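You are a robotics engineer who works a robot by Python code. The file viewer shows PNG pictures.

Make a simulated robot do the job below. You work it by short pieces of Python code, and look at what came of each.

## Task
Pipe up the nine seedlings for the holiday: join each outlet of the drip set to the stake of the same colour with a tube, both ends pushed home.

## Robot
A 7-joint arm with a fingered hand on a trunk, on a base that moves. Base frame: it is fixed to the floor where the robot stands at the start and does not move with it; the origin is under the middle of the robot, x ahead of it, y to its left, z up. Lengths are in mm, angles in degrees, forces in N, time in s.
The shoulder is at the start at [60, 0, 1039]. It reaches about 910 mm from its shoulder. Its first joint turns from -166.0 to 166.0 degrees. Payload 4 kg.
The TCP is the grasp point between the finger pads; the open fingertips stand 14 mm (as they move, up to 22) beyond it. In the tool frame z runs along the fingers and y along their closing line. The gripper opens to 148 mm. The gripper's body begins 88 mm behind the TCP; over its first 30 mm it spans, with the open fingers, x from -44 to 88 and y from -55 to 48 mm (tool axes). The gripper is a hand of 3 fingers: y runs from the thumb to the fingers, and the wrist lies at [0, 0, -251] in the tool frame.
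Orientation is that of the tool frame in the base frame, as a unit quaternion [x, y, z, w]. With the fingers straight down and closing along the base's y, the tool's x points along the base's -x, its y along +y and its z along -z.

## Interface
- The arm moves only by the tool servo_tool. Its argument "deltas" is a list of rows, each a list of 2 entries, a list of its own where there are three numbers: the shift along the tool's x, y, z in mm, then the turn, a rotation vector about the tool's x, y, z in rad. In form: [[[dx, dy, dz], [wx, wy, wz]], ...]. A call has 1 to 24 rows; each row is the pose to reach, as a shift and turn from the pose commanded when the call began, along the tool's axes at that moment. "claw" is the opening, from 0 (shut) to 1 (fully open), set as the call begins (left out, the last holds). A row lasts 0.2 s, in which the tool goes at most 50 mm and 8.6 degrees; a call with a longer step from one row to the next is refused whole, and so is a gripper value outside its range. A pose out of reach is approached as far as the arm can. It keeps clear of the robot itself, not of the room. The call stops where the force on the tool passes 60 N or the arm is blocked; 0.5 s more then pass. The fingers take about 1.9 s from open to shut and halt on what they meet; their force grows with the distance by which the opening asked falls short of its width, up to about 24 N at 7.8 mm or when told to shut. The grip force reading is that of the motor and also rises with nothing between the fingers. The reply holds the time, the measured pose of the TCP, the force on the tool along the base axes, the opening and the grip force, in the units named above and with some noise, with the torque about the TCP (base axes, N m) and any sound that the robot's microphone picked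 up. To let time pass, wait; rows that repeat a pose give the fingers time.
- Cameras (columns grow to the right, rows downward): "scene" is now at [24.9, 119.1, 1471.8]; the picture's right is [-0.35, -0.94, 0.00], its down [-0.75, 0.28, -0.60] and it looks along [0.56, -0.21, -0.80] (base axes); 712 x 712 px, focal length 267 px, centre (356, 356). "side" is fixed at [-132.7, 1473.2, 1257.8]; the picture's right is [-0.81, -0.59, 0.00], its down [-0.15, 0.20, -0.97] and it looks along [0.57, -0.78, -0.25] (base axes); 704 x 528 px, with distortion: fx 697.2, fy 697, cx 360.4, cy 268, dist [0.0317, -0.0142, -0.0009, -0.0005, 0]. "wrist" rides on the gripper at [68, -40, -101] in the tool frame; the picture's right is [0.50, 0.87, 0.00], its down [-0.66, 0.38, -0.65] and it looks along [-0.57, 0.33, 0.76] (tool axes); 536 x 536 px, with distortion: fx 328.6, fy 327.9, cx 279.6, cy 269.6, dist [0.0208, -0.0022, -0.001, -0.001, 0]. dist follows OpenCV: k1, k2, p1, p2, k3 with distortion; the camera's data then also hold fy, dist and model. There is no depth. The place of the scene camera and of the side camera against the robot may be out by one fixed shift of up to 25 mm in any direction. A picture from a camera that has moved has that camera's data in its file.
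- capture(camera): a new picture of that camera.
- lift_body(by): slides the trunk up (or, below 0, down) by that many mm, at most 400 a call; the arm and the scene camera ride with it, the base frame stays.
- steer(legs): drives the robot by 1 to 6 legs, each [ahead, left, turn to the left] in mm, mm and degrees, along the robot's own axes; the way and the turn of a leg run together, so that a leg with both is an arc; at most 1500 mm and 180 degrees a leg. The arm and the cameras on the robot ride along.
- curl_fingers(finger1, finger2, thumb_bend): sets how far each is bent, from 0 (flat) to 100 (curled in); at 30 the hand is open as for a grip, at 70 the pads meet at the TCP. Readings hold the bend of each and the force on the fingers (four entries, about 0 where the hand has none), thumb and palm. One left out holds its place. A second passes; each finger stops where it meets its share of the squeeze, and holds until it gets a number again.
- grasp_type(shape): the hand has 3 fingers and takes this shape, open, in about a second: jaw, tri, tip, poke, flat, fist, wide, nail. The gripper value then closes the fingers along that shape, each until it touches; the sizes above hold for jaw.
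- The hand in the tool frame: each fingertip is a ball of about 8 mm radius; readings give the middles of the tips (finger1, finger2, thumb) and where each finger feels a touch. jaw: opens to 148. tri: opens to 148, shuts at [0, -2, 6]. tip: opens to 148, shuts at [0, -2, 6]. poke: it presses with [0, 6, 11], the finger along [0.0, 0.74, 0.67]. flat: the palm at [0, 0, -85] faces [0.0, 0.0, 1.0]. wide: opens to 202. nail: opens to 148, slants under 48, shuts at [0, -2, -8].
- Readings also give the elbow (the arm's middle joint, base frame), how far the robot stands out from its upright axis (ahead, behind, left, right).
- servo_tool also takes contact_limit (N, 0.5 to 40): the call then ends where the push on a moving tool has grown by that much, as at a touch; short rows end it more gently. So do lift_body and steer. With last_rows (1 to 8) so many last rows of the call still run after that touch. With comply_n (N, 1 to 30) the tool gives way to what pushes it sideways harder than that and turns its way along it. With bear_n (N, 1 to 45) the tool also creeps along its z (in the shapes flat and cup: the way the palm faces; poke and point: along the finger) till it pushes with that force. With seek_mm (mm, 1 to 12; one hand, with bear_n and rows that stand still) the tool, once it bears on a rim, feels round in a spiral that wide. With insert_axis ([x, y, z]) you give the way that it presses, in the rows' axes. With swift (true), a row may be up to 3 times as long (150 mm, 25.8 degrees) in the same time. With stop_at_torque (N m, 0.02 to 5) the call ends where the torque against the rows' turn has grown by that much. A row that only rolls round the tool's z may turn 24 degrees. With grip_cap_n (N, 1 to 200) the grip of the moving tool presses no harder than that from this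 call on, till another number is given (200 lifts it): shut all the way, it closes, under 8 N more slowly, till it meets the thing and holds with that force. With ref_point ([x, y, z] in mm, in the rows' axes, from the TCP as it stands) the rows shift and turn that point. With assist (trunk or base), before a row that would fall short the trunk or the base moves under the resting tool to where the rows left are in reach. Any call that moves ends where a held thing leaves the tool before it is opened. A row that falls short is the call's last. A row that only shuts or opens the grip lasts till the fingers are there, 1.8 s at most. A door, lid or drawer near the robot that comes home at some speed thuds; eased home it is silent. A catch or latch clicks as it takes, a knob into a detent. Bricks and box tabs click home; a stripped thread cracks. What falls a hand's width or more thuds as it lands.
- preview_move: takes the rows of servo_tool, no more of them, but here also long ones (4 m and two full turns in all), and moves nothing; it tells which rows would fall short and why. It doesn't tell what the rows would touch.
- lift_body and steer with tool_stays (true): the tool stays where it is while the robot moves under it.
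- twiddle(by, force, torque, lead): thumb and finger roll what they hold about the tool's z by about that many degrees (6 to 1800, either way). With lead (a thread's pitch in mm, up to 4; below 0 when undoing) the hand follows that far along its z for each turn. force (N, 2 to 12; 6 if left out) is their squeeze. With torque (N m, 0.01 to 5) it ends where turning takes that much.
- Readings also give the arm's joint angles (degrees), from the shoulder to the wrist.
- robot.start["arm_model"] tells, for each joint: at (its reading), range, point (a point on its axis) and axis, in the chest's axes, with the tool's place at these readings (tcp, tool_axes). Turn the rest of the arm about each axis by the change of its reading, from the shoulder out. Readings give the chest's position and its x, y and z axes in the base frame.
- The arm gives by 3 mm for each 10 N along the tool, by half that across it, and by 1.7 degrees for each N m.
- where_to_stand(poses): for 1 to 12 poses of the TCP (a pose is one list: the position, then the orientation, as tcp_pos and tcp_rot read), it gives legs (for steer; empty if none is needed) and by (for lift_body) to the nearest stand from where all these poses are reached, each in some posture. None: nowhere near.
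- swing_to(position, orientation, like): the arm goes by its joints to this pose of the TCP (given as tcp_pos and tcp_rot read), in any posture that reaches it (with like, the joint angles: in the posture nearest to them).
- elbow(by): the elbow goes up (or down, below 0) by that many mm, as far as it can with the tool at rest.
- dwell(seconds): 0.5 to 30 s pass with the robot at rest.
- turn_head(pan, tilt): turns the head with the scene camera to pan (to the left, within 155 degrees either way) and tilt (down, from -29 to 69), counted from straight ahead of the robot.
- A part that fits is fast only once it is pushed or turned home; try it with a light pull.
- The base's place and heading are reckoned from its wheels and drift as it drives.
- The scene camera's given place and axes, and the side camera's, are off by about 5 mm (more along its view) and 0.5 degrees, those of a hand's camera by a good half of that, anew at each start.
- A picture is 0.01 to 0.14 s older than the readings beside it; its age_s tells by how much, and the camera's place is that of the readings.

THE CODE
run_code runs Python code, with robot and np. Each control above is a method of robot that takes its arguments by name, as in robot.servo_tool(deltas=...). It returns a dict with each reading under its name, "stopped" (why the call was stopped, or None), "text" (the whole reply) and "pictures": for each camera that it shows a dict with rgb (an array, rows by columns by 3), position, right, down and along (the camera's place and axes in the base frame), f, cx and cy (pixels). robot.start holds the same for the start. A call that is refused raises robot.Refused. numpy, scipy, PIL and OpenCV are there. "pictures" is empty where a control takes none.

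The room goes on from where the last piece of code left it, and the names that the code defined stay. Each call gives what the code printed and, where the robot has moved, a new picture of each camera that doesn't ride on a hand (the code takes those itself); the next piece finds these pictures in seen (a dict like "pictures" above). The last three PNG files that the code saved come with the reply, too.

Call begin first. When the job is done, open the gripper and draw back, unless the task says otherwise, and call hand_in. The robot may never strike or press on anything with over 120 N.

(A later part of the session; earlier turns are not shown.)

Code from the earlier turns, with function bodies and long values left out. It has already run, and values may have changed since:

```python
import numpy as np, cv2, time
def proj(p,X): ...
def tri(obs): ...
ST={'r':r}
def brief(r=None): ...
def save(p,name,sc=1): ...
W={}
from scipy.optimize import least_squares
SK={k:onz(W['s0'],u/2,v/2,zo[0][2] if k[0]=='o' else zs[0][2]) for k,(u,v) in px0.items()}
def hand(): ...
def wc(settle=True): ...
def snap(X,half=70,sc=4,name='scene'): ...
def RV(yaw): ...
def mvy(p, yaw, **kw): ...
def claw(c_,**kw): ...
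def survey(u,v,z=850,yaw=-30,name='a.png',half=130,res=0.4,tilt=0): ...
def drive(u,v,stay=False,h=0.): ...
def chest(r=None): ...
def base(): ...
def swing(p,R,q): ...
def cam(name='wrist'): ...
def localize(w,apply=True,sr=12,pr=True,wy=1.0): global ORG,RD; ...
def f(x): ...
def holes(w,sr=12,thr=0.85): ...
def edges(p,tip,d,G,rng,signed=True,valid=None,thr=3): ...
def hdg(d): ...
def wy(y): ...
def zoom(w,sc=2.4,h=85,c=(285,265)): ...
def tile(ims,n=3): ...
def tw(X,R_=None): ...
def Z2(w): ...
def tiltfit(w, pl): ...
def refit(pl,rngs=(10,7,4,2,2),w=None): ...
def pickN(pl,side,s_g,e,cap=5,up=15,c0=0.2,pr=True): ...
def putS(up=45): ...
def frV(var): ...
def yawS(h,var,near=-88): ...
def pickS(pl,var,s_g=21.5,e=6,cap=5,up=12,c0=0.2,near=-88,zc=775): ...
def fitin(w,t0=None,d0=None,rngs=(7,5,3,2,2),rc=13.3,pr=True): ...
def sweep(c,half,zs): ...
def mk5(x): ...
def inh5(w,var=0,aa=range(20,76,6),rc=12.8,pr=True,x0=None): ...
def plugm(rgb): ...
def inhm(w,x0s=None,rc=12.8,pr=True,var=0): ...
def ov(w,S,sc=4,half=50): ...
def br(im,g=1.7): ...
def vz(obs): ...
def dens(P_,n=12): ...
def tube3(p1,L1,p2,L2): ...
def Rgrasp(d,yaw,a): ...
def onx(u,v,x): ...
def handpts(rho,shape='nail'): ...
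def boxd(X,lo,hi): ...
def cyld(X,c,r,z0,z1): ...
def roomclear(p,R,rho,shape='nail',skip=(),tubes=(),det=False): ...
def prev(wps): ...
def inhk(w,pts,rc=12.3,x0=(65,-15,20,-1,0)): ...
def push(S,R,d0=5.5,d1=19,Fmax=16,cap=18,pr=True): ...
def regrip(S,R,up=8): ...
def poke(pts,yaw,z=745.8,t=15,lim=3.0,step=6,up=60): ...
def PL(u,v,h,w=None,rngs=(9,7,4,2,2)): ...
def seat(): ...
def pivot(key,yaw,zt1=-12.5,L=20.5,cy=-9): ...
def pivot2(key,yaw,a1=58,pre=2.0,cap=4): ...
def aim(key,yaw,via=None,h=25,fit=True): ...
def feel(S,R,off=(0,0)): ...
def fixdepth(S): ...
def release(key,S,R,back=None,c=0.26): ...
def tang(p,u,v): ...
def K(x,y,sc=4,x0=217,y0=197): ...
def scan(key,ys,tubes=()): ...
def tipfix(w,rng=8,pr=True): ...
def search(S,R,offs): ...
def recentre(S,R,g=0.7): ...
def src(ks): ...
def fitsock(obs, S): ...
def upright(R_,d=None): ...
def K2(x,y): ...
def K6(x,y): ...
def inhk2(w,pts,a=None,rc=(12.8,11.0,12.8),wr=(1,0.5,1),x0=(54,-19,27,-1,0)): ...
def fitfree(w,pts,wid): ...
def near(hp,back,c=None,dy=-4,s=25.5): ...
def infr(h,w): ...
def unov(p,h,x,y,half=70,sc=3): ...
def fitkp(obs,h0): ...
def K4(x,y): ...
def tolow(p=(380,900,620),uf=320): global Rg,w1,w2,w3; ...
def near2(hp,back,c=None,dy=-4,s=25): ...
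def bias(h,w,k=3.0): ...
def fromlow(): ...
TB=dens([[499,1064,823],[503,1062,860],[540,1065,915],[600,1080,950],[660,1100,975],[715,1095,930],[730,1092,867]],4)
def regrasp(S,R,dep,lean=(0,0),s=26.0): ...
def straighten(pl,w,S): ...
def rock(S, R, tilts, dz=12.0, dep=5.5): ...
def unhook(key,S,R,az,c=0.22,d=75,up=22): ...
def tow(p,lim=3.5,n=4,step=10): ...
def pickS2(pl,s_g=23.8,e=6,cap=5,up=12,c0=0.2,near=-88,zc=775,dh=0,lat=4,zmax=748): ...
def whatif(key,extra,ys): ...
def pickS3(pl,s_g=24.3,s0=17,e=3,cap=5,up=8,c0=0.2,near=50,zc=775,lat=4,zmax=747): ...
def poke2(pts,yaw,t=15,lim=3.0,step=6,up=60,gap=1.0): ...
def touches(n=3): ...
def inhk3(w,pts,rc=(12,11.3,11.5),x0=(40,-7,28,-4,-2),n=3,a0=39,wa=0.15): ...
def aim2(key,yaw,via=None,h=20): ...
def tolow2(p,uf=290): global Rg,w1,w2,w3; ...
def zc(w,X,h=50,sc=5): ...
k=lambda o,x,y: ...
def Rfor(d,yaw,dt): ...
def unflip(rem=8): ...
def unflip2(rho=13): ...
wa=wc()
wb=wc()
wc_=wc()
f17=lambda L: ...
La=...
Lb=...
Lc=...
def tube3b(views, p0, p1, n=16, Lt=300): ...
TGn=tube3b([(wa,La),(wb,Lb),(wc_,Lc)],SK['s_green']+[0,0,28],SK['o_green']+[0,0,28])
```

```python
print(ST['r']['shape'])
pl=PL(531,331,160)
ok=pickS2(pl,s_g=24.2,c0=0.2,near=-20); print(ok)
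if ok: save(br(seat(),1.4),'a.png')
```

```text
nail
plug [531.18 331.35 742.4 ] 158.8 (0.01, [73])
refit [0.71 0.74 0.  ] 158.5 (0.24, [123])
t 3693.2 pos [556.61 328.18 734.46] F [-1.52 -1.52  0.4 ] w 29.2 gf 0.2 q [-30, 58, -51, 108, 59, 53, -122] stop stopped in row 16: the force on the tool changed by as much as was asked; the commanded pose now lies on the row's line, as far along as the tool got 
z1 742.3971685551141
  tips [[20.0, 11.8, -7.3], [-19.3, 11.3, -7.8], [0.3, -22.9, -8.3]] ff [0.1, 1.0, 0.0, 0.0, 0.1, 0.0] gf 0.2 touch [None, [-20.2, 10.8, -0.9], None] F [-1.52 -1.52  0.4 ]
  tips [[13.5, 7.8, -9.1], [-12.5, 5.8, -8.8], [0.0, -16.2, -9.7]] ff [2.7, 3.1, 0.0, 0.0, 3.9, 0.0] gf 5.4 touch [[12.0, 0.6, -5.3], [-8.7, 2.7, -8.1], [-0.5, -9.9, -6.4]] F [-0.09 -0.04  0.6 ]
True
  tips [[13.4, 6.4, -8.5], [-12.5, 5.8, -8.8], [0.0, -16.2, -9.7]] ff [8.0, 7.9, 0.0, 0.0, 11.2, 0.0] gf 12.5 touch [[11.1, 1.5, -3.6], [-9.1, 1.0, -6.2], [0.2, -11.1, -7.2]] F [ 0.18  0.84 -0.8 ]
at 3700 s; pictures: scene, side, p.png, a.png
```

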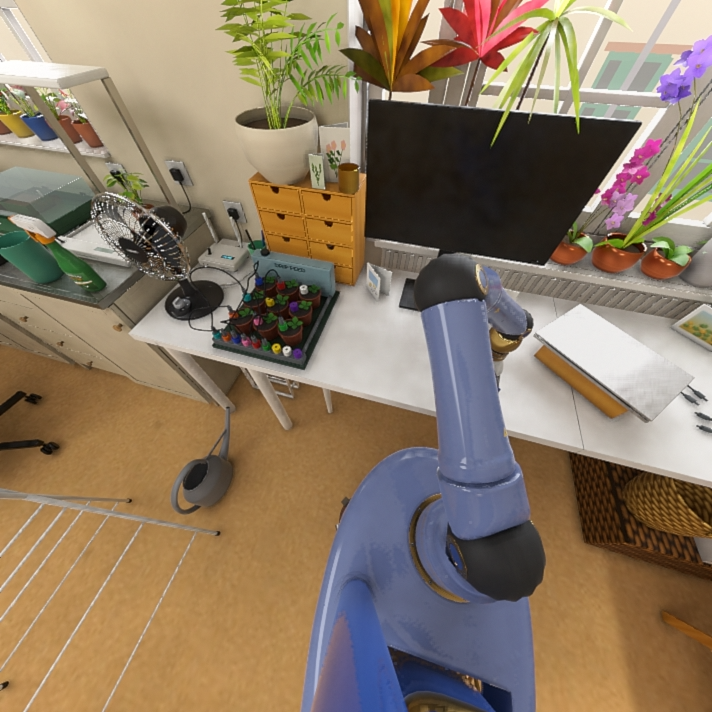

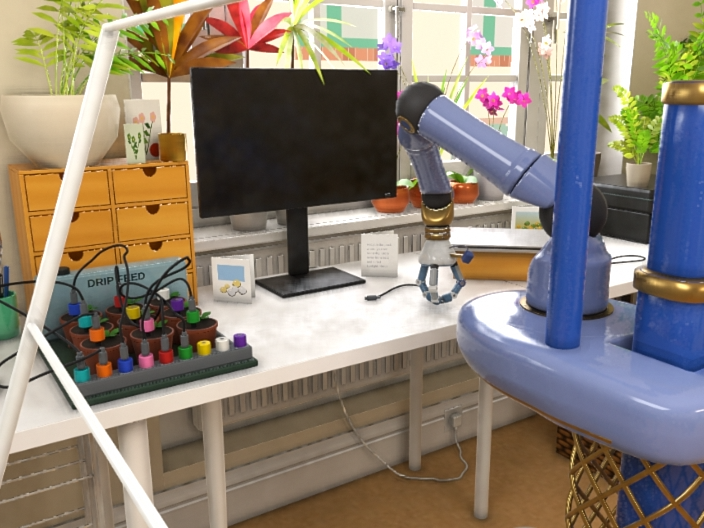

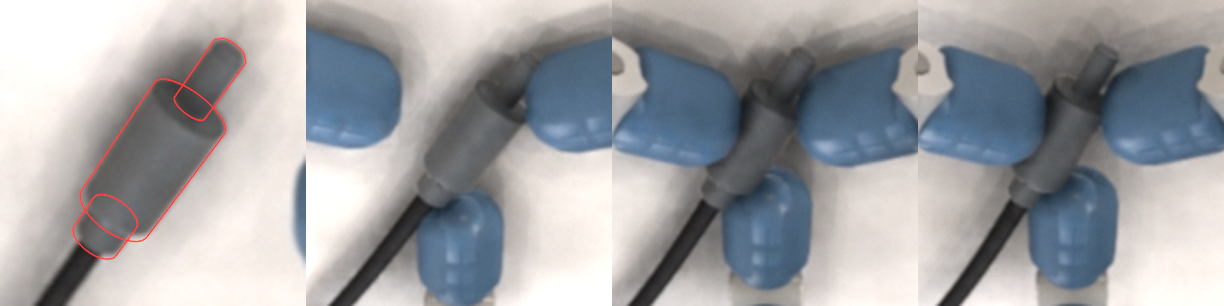

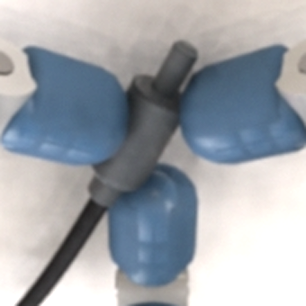

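```python
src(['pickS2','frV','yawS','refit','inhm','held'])
w=wc(); im=inhm(w); save(im,'a.png')
```

```text
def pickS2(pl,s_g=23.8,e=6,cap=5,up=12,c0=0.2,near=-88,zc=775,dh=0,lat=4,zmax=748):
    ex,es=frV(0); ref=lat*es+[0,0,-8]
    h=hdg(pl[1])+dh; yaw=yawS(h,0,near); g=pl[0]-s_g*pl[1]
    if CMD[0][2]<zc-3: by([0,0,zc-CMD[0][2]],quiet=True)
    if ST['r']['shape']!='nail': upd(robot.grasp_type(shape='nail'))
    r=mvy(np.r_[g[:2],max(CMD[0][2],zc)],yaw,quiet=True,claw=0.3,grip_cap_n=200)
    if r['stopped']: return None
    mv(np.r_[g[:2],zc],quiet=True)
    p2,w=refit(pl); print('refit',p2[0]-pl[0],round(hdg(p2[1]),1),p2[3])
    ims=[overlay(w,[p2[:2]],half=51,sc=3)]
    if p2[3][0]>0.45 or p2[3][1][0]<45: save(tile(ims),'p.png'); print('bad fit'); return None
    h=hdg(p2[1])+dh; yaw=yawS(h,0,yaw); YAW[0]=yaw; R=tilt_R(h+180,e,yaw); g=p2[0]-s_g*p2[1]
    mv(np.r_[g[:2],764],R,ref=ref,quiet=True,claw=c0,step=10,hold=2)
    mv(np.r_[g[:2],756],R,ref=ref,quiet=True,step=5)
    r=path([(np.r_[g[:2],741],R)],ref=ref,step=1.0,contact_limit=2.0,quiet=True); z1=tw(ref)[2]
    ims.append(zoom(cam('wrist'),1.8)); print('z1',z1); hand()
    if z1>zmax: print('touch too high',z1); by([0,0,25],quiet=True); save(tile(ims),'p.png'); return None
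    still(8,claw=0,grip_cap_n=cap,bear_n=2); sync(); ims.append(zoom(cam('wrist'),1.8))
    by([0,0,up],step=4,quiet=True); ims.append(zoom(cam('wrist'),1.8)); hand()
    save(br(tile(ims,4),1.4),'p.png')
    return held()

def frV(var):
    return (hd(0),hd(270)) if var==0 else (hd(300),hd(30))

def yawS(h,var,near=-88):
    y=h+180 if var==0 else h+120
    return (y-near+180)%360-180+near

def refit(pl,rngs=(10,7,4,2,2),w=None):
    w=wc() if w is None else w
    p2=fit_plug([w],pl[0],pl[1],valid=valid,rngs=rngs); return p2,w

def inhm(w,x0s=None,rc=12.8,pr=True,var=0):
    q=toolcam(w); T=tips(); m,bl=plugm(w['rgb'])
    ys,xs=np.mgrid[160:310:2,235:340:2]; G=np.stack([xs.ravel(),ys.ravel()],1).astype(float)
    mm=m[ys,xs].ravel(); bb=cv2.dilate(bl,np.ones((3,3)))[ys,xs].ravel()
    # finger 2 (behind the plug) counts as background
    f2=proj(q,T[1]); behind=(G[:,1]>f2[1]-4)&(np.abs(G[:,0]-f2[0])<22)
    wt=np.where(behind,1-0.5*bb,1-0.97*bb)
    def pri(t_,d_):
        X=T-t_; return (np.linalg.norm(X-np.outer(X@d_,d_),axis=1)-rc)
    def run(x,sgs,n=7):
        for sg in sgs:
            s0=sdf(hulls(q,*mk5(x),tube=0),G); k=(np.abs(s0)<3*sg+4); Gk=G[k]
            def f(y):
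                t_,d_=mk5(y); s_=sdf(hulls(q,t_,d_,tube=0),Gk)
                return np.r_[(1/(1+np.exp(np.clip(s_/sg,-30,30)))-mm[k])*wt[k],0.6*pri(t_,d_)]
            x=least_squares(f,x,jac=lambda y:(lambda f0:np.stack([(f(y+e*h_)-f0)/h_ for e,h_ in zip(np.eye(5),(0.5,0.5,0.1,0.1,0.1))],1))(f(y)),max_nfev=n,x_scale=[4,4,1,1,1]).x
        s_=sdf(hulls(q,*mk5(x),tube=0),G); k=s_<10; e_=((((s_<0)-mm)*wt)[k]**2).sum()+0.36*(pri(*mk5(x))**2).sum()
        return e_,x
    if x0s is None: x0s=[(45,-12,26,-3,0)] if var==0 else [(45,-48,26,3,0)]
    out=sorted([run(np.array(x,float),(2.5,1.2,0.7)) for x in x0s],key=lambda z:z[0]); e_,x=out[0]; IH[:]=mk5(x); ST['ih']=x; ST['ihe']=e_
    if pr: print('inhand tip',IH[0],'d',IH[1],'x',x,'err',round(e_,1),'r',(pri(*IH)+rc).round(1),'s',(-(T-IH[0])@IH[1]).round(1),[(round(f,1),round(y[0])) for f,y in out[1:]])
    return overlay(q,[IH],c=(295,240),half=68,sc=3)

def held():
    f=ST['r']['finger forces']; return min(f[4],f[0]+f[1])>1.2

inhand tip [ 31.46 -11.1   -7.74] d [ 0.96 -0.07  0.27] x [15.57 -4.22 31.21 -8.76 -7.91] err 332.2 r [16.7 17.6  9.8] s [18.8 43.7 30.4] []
at 3701 s; pictures: scene, side, a.png
```

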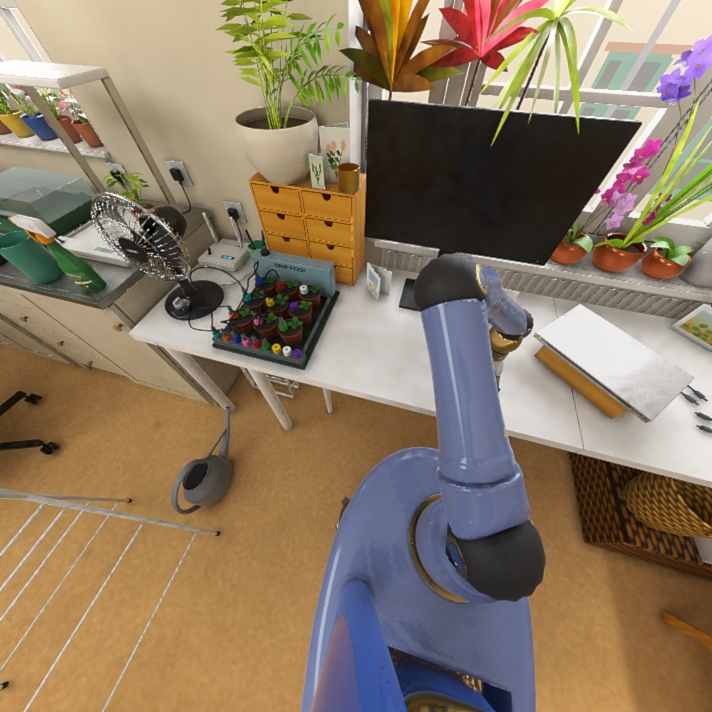

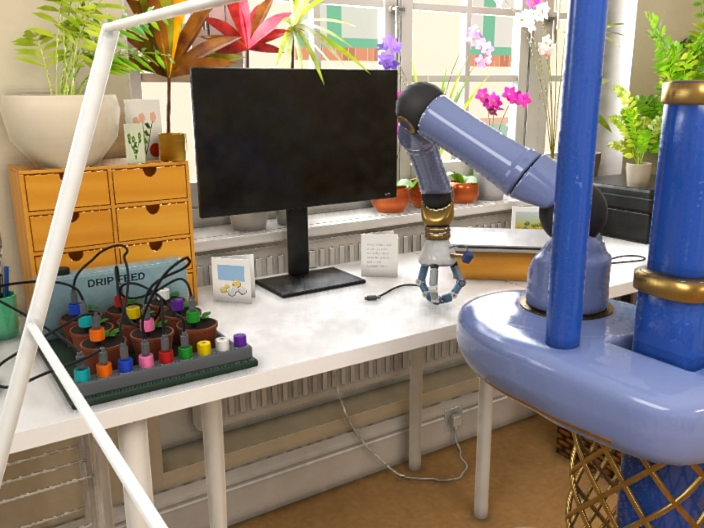

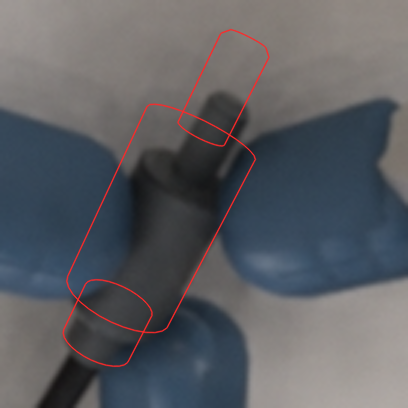

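```python
putS(40)
w=wc(); pl=PL(531,331,159,w=w,rngs=(12,9,6,3,2))
ok=pickS2(pl,s_g=25.8,c0=0.2,near=-20,lat=4.5); print(ok)
if ok: save(br(seat(),1.4),'a.png')
```

```text
t 3703.8 pos [556.1  327.09 735.66] F [0.41 0.07 0.9 ] w 15.6 gf 11.2 q [-29, 57, -50, 108, 58, 52, -121] stop stopped in row 8: the force on the tool changed by as much as was asked; the commanded pose now lies on the row's line, as far along as the tool got 
plug [531.  331.  742.4] 159.0 (0.0, [0])
refit [0. 0. 0.] 159.0 (0.0, [0])
bad fit
None
at 3709 s; pictures: scene, side, p.png
```

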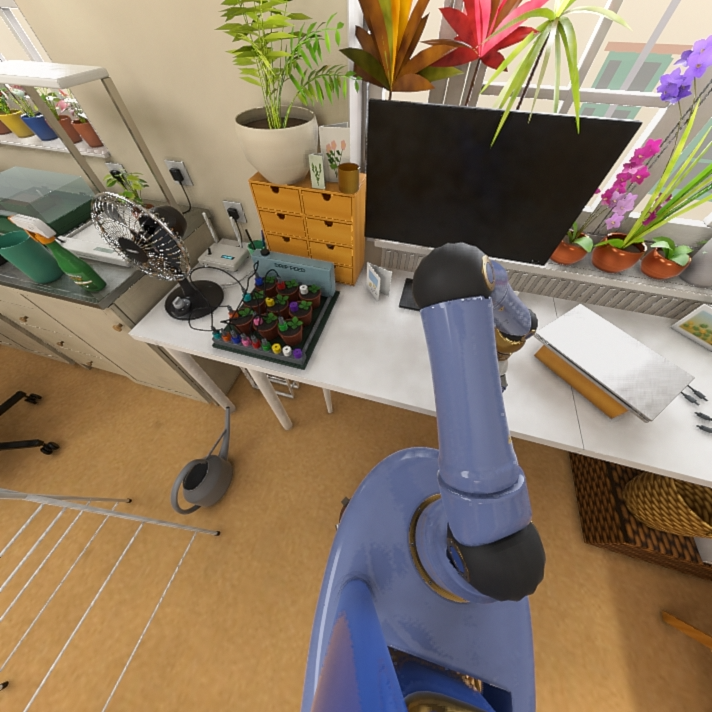

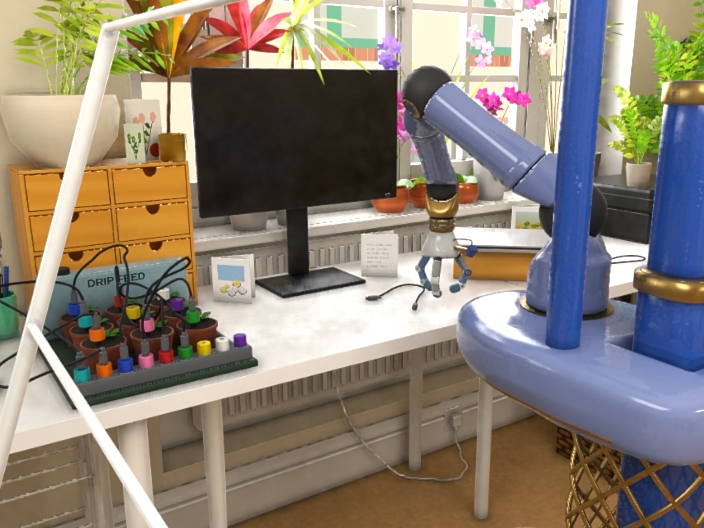

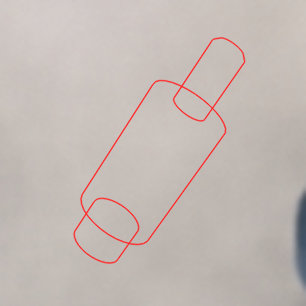

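```python
survey(600,380,z=880,yaw=-30,half=170,res=0.5)
```

```text
at 3712 s; pictures: scene, side, a.png
```

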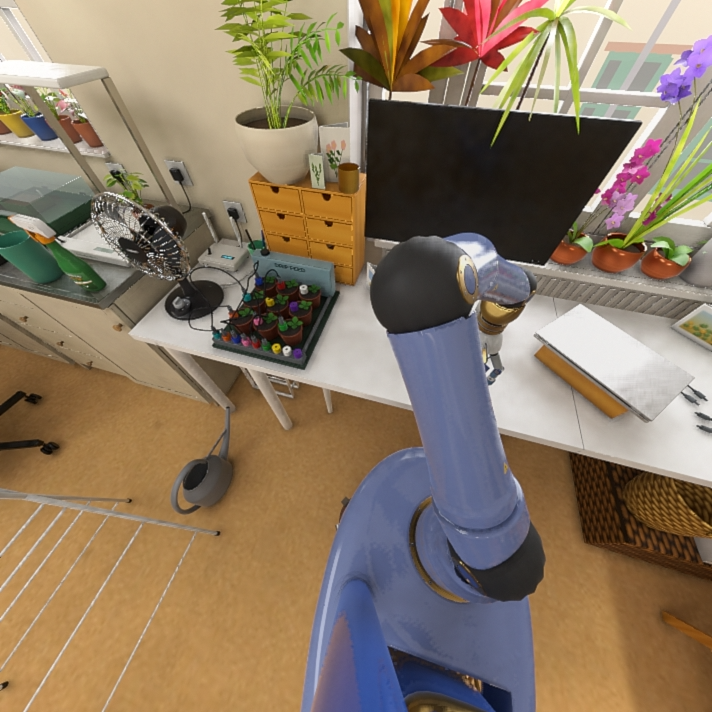

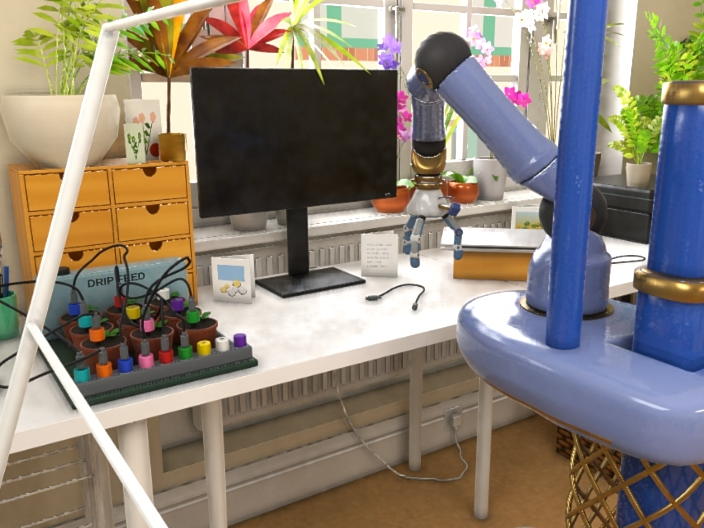

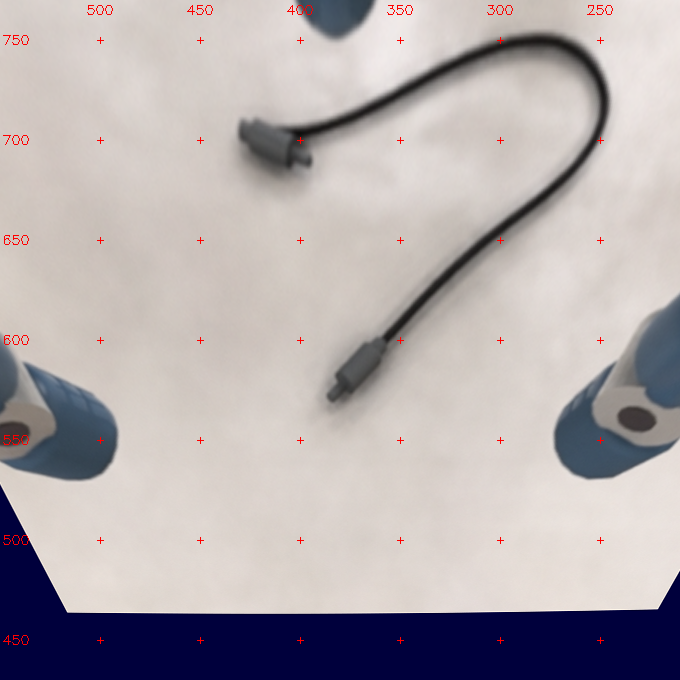

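```python
pl=PL(570,385,138)
ok=pickS2(pl,s_g=25.6,c0=0.2,near=-40,lat=4.5); print(ok)
if ok: save(br(seat(),1.4),'a.png')
```

```text
plug [570.64 385.38 742.4 ] 136.9 (0.01, [68])
refit [-0.14  0.75  0.  ] 136.8 (0.18, [120])
t 3720.7 pos [592.47 372.41 735.26] F [-1.3  -0.01  1.2 ] w 30.0 gf 0.0 q [-34, 62, -53, 102, 63, 58, -95] stop stopped in row 16: the force on the tool changed by as much as was asked; the commanded pose now lies on the row's line, as far along as the tool got 
z1 743.2011153177167
  tips [[20.1, 11.4, -7.9], [-18.7, 10.7, -8.8], [0.0, -23.2, -8.4]] ff [0.0, 0.9, 0.1, 0.0, 0.1, 0.1] gf 0.0 touch [None, [-19.5, 11.4, -1.1], None] F [-1.3  -0.01  1.2 ]
  tips [[11.8, 8.2, -9.2], [-10.3, 6.7, -10.7], [-0.4, -15.7, -8.7]] ff [3.2, 2.2, 0.0, 0.1, 5.0, 0.1] gf 5.3 touch [[9.1, 1.2, -3.4], [-9.4, 1.0, -7.7], [-0.3, -10.1, -6.8]] F [-0.22  0.77 -0.9 ]
True
  tips [[7.6, 8.2, -9.7], [-7.7, 6.6, -9.7], [0.0, -14.7, -8.1]] ff [5.9, 5.8, 0.0, 0.0, 9.2, 0.0] gf 8.1 touch [[5.4, 1.8, -5.1], [-5.1, 1.9, -7.5], [-0.4, -10.9, -6.2]] F [-0.1  -0.26 -0.6 ]
at 3730 s; pictures: scene, side, p.png, a.png
```

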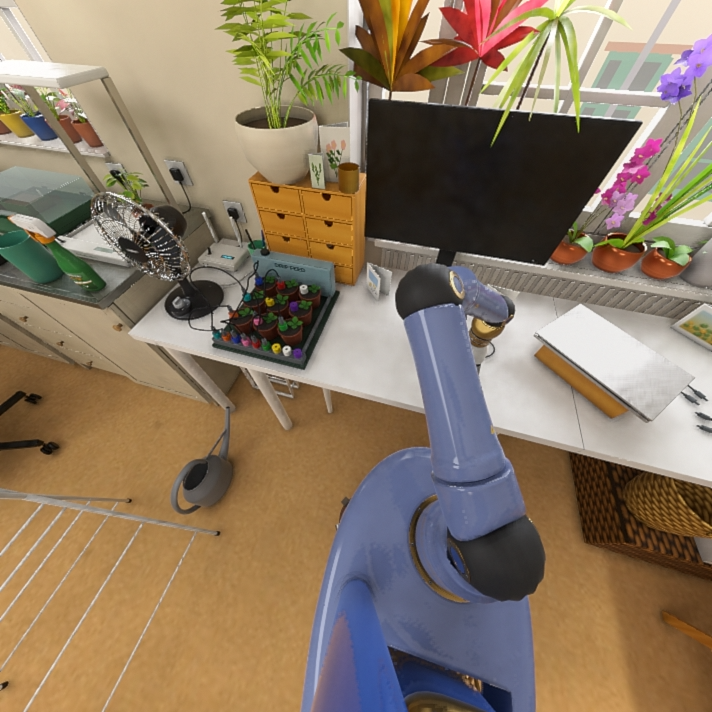

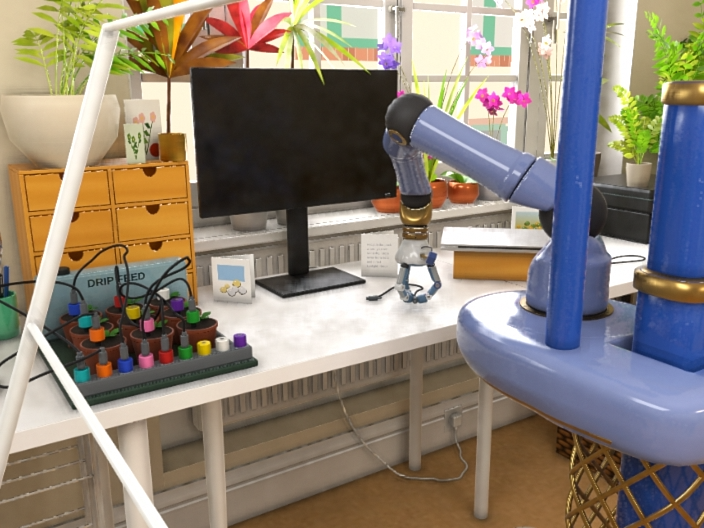

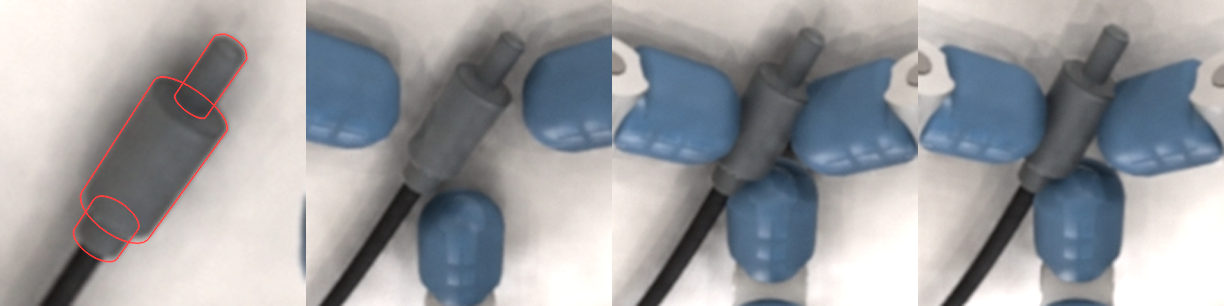

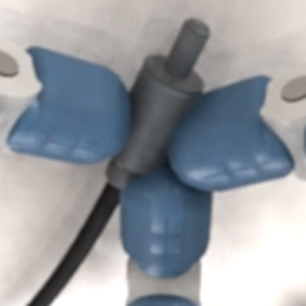

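```python
Ra=f17([(370,515),(372,545),(388,565),(410,569),(440,556),(470,520),(490,490),(520,455),(560,435),(600,428),(625,442),(655,458),(690,458),(712,445),(716,430),(707,410)])
Rb=f17([(391,478),(395,510),(412,535),(440,544),(475,530),(510,485),(548,455),(590,447),(630,450),(670,468),(705,495),(725,507),(743,497),(738,470)])
TRd=tube3b([(wa,Ra),(wb,Rb)],SK['s_red']+[0,0,28],SK['o_red']+[0,0,28]); print(TRd.round(0))
def densify(X,st=4):
    s=np.r_[0,np.cumsum(np.linalg.norm(np.diff(X,axis=0),axis=1))]; t=np.arange(0,s[-1],st); return np.stack([np.interp(t,s,X[:,i]) for i in range(3)],1)
print(np.array(TB).shape)
for key in ['s_purple','s_white']:
    for y in [-130,-110,-85,-60,-40]:
        R_=RV(y); print(key,y,roomclear(SK[key]-R_@np.array([-20.5,-9,-14.5]),R_,(9,9,15),skip=(key,),tubes=[TGn,TRd,TB]))
r=mvy([600,470,790],-70,step=15); r=mvy([610,580,800],-85,step=15); hand()
```

```text
res 1.7514988592736918 len 350.2804446099252
[[ 729. 1006.  867.]
 [ 723. 1007.  890.]
 [ 706. 1014.  904.]
 [ 692. 1026.  893.]
 [ 674. 1022.  883.]
 [ 663. 1022.  863.]
 [ 648. 1014.  845.]
 [ 632. 1011.  826.]
 [ 613. 1008.  815.]
 [ 591. 1001.  814.]
 [ 572.  994.  820.]
 [ 562.  986.  840.]
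 [ 547.  985.  860.]
 [ 525.  995.  859.]
 [ 503.  993.  847.]
 [ 498.  994.  824.]]
(25, 3)
s_purple -130 (-11.1, 'tube0', 34)
s_purple -110 (-5.0, 'tube0', 35)
s_purple -85 (-0.7, 'tube0', 35)
s_purple -60 (-4.1, 'tube0', 8)
s_purple -40 (3.4, 'tube0', 8)
s_white -130 (-16.0, 'tank', 8)
s_white -110 (-2.2, 'tank', 8)
s_white -85 (12.6, 'tube1', 52)
s_white -60 (-6.0, 'plugs_red', 8)
s_white -40 (11.7, 'tank', 21)
t 3734.7 pos [602.61 470.46 788.36] F [-0.39 -0.6   1.5 ] w 10.3 gf 8.1 q [-53, 60, -63, 103, 62, 60, -54] stop None 
t 3736.9 pos [611.15 578.82 799.66] F [-0.47 -0.42 -0.8 ] w 10.3 gf 8.6 q [-62, 64, -65, 92, 62, 67, -23] stop None 
  tips [[7.6, 8.2, -9.7], [-7.7, 6.6, -9.7], [0.0, -14.7, -8.1]] ff [6.3, 5.7, 0.0, 0.0, 9.2, 0.1] gf 8.6 touch [[4.8, 2.8, -5.4], [-6.8, 1.7, -5.7], [1.1, -9.7, -5.7]] F [-0.47 -0.42 -0.8 ]
at 3737 s; pictures: scene, side
```

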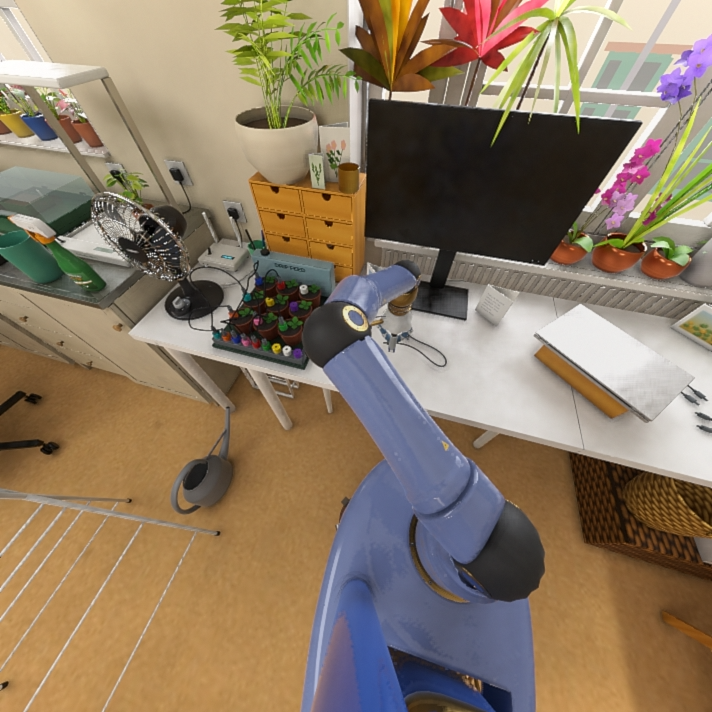

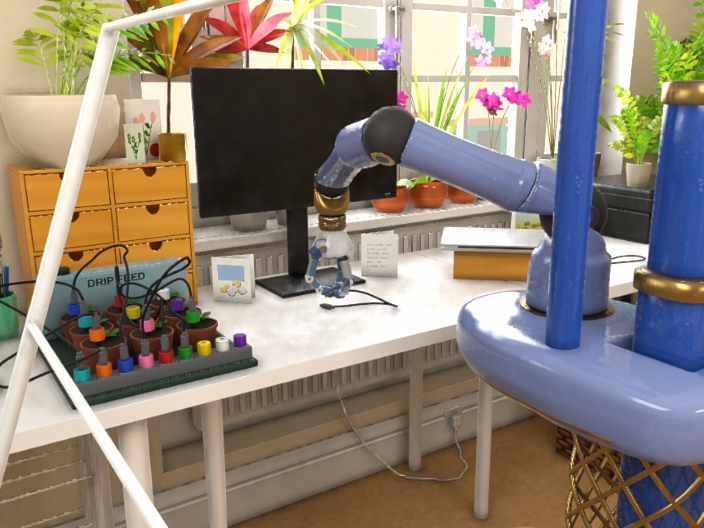

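```python
drive(100,760,stay=True)
mvy([630,700,860],-85,step=15,quiet=True); a1=snap([630,700,790],110,3,'side')
mvy([650,820,900],-85,step=15,quiet=True); a2=snap([650,800,800],110,3,'side'); hand()
save(tile([a1,a2],2),'a.png'); save(br(wc()['rgb'],1.3),'b.png',1.3); brief()
```

```text
base (array([103.19, 750.35]), 0.6343910942797173) None
  tips [[7.6, 8.2, -9.7], [-7.7, 7.3, -9.7], [0.0, -14.7, -8.1]] ff [6.9, 5.6, 0.0, 0.0, 9.3, 0.0] gf 8.7 touch [[4.2, 3.2, -5.2], [-4.7, 2.5, -5.4], [1.1, -10.0, -5.8]] F [-0.95  0.68  0.  ]
t 3755.9 pos [649.89 817.89 900.36] F [-0.74  1.21 -0.3 ] w 10.3 gf 8.2 q [-52, 54, -73, 92, 54, 75, -35] stop None
at 3757 s; pictures: scene, side, a.png, b.png
```

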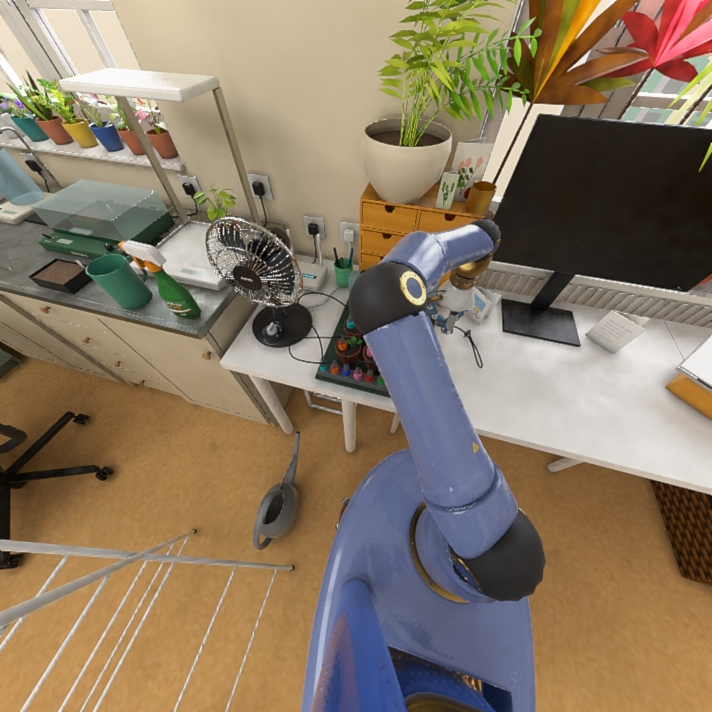

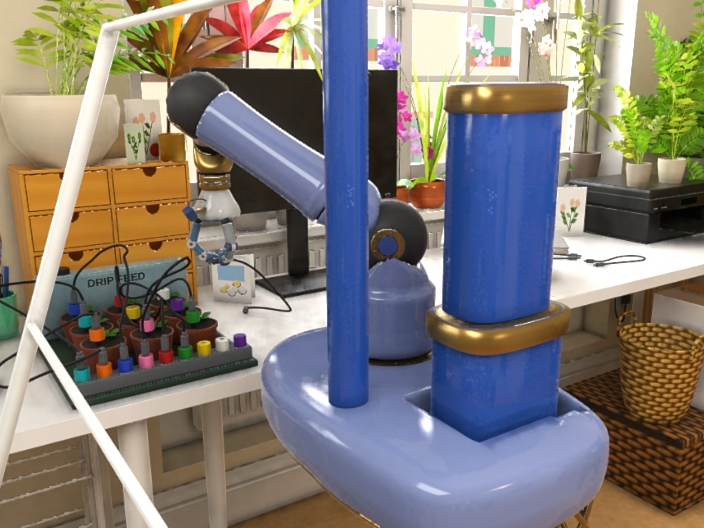

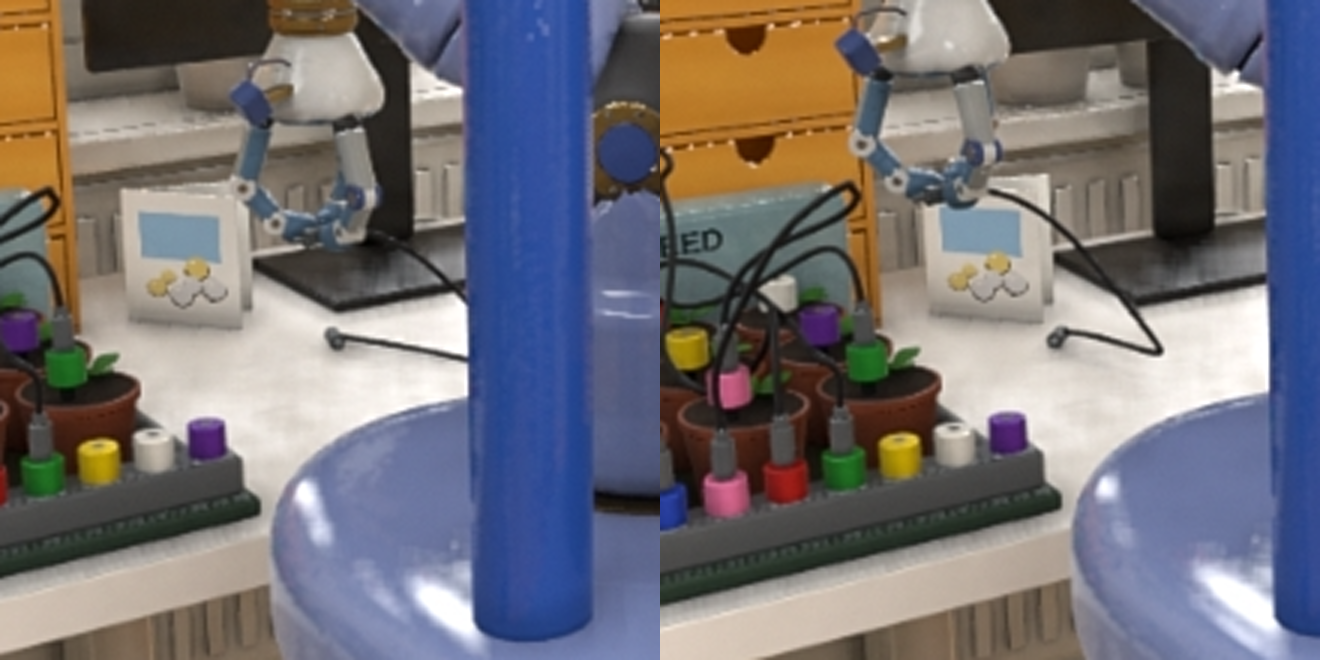

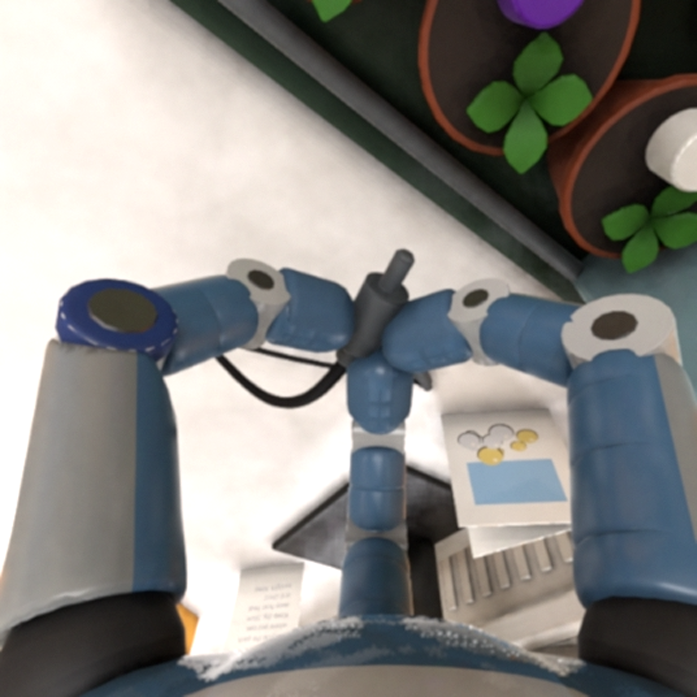

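```python
mvy([653,925,900],-85,step=15,quiet=True); a1=snap([650,850,800],110,3,'side')
ok=pivot('s_purple',-85,zt1=-14.5); print(ok)
a2=snap([650,850,800],110,3,'side'); save(tile([a1,a2],2),'a.png')
w=wc(); save(br(zoom(w,4,75,(285,245)),1.8),'b.png')
```

```text
loc n 2 shift [ 2.66 -8.83 -1.61 -0.29] res 0.19
loc n 2 shift [-0.63  1.06  0.77 -0.05] res 0.08
pivot F [6.6, 7.8, 9.2, 8.2, 1.2, 1.5, 1.1]
  tips [[8.6, 7.6, -7.8], [-6.4, 8.0, -8.5], [0.0, -14.2, -7.3]] ff [4.3, 3.8, 0.0, 0.0, 6.1, 0.0] gf 3.5 touch [[5.7, 2.6, -4.4], [-4.9, 3.7, -10.1], [1.8, -8.8, -7.9]] F [1.1  2.99 1.1 ]
  tips [[7.4, 7.0, -8.9], [-5.2, 6.9, -9.8], [0.0, -14.2, -7.3]] ff [10.2, 9.6, 0.1, 0.1, 13.8, 0.0] gf 12.1 touch [[4.9, 2.4, -5.8], [-3.4, 2.8, -8.4], [0.5, -9.8, -7.3]] F [ 0.58 -0.07  0.6 ]
inhand tip [25.76 -5.54  8.65] d [ 0.86 -0.06  0.51] x [30.44 -3.84 31.17 -3.8   1.57] err 33.6 r [12.5 10.3 10.4] s [25.4 36.7 29.7] []
True
at 3777 s; pictures: scene, side, p.png, a.png, b.png
```

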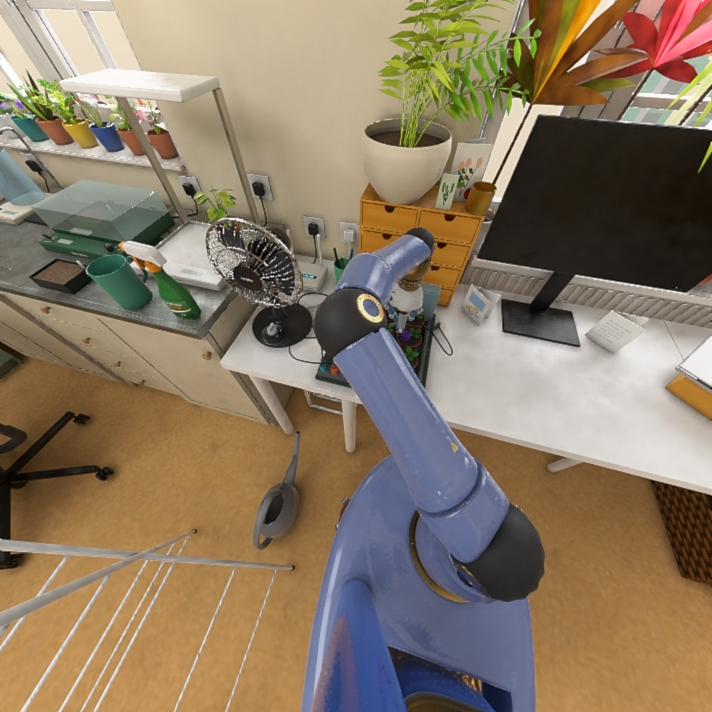

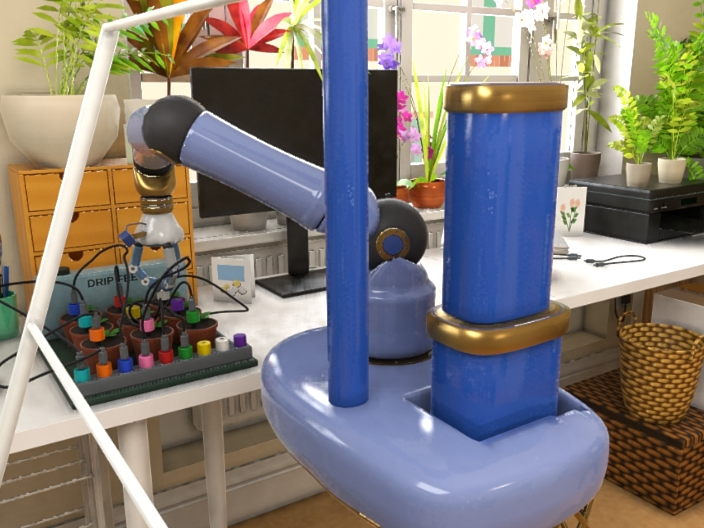

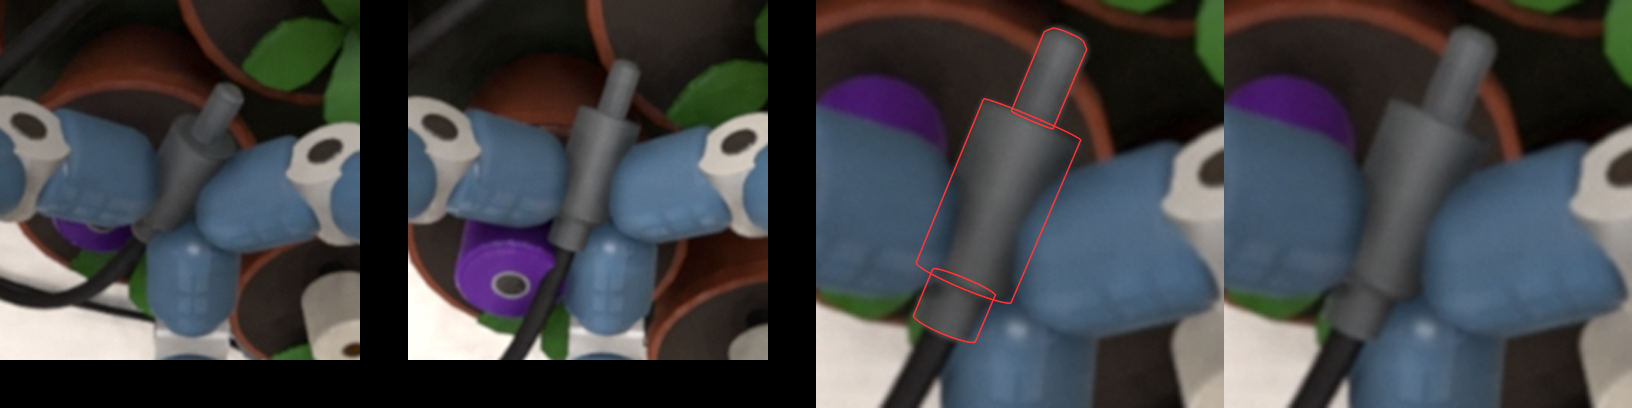

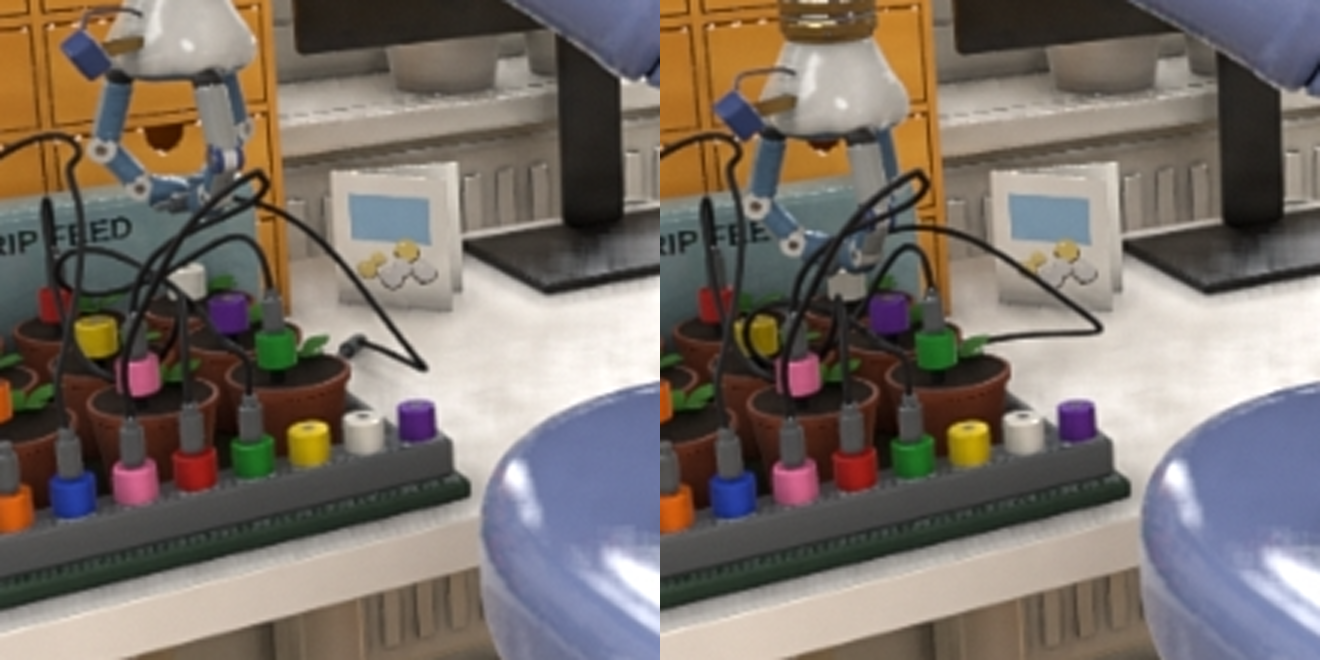

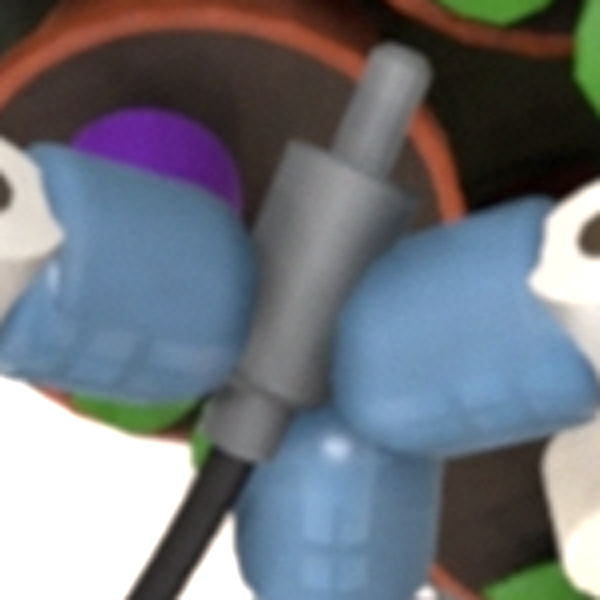

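```python
im=inhk3(w,[(0.5,K4(402,56)),(10.8,K4(352,172)),(32.3,K4(283,390)),(38.6,K4(238,446))],x0=(31,-4,31,-4,1.5),a0=32); save(im,'a.png')
scan('o_yellow',[-20,-10,-5,0,5,10,15,20,30],tubes=[TB,TGn,TRd])
scan('s_yellow',[0,20,40,55,70,85],tubes=[TB])
```

```text
inhand tip [25.89 -5.81  8.08] d [ 0.88 -0.09  0.47] x [28.13 -6.07 31.06 -3.04  2.19] res [-0.6  1.1  1.2 -0.6 -3.  -0.9  2.2  0.3  0.1 -1.2 -0.2  1.1  0.5 -0.1 -0.6] s [25.4 36.9 29.2] r [12.2  9.4 11.2] dist 121.8
[(-20, -4.3, 'o_green', 4, -7.3), (-10, 0.3, 'o_green', 4, -2.6), (-5, 2.7, 'o_green', 4, -0.4), (0, 5.1, 'o_green', 4, 1.0), (5, 5.4, 'plugo_green', 17, 2.6), (10, 4.9, 'plugo_green', 17, 3.6), (15, 4.7, 'plugo_green', 17, 3.2), (20, 4.7, 'plugo_green', 17, 2.6), (30, 5.2, 'plugo_green', 17, 2.2)]
[(0, -10.7, 'plugs_pink', 44, -10.7), (20, -15.1, 's_green', 52, -15.1), (40, 2.6, 'plugs_green', 44, -0.7), (55, 4.7, 'plugs_green', 45, 4.7), (70, 14.3, 's_purple', 52, 10.9), (85, 14.9, 's_purple', 10, 11.8)]
at 3778 s; pictures: scene, side, a.png
```

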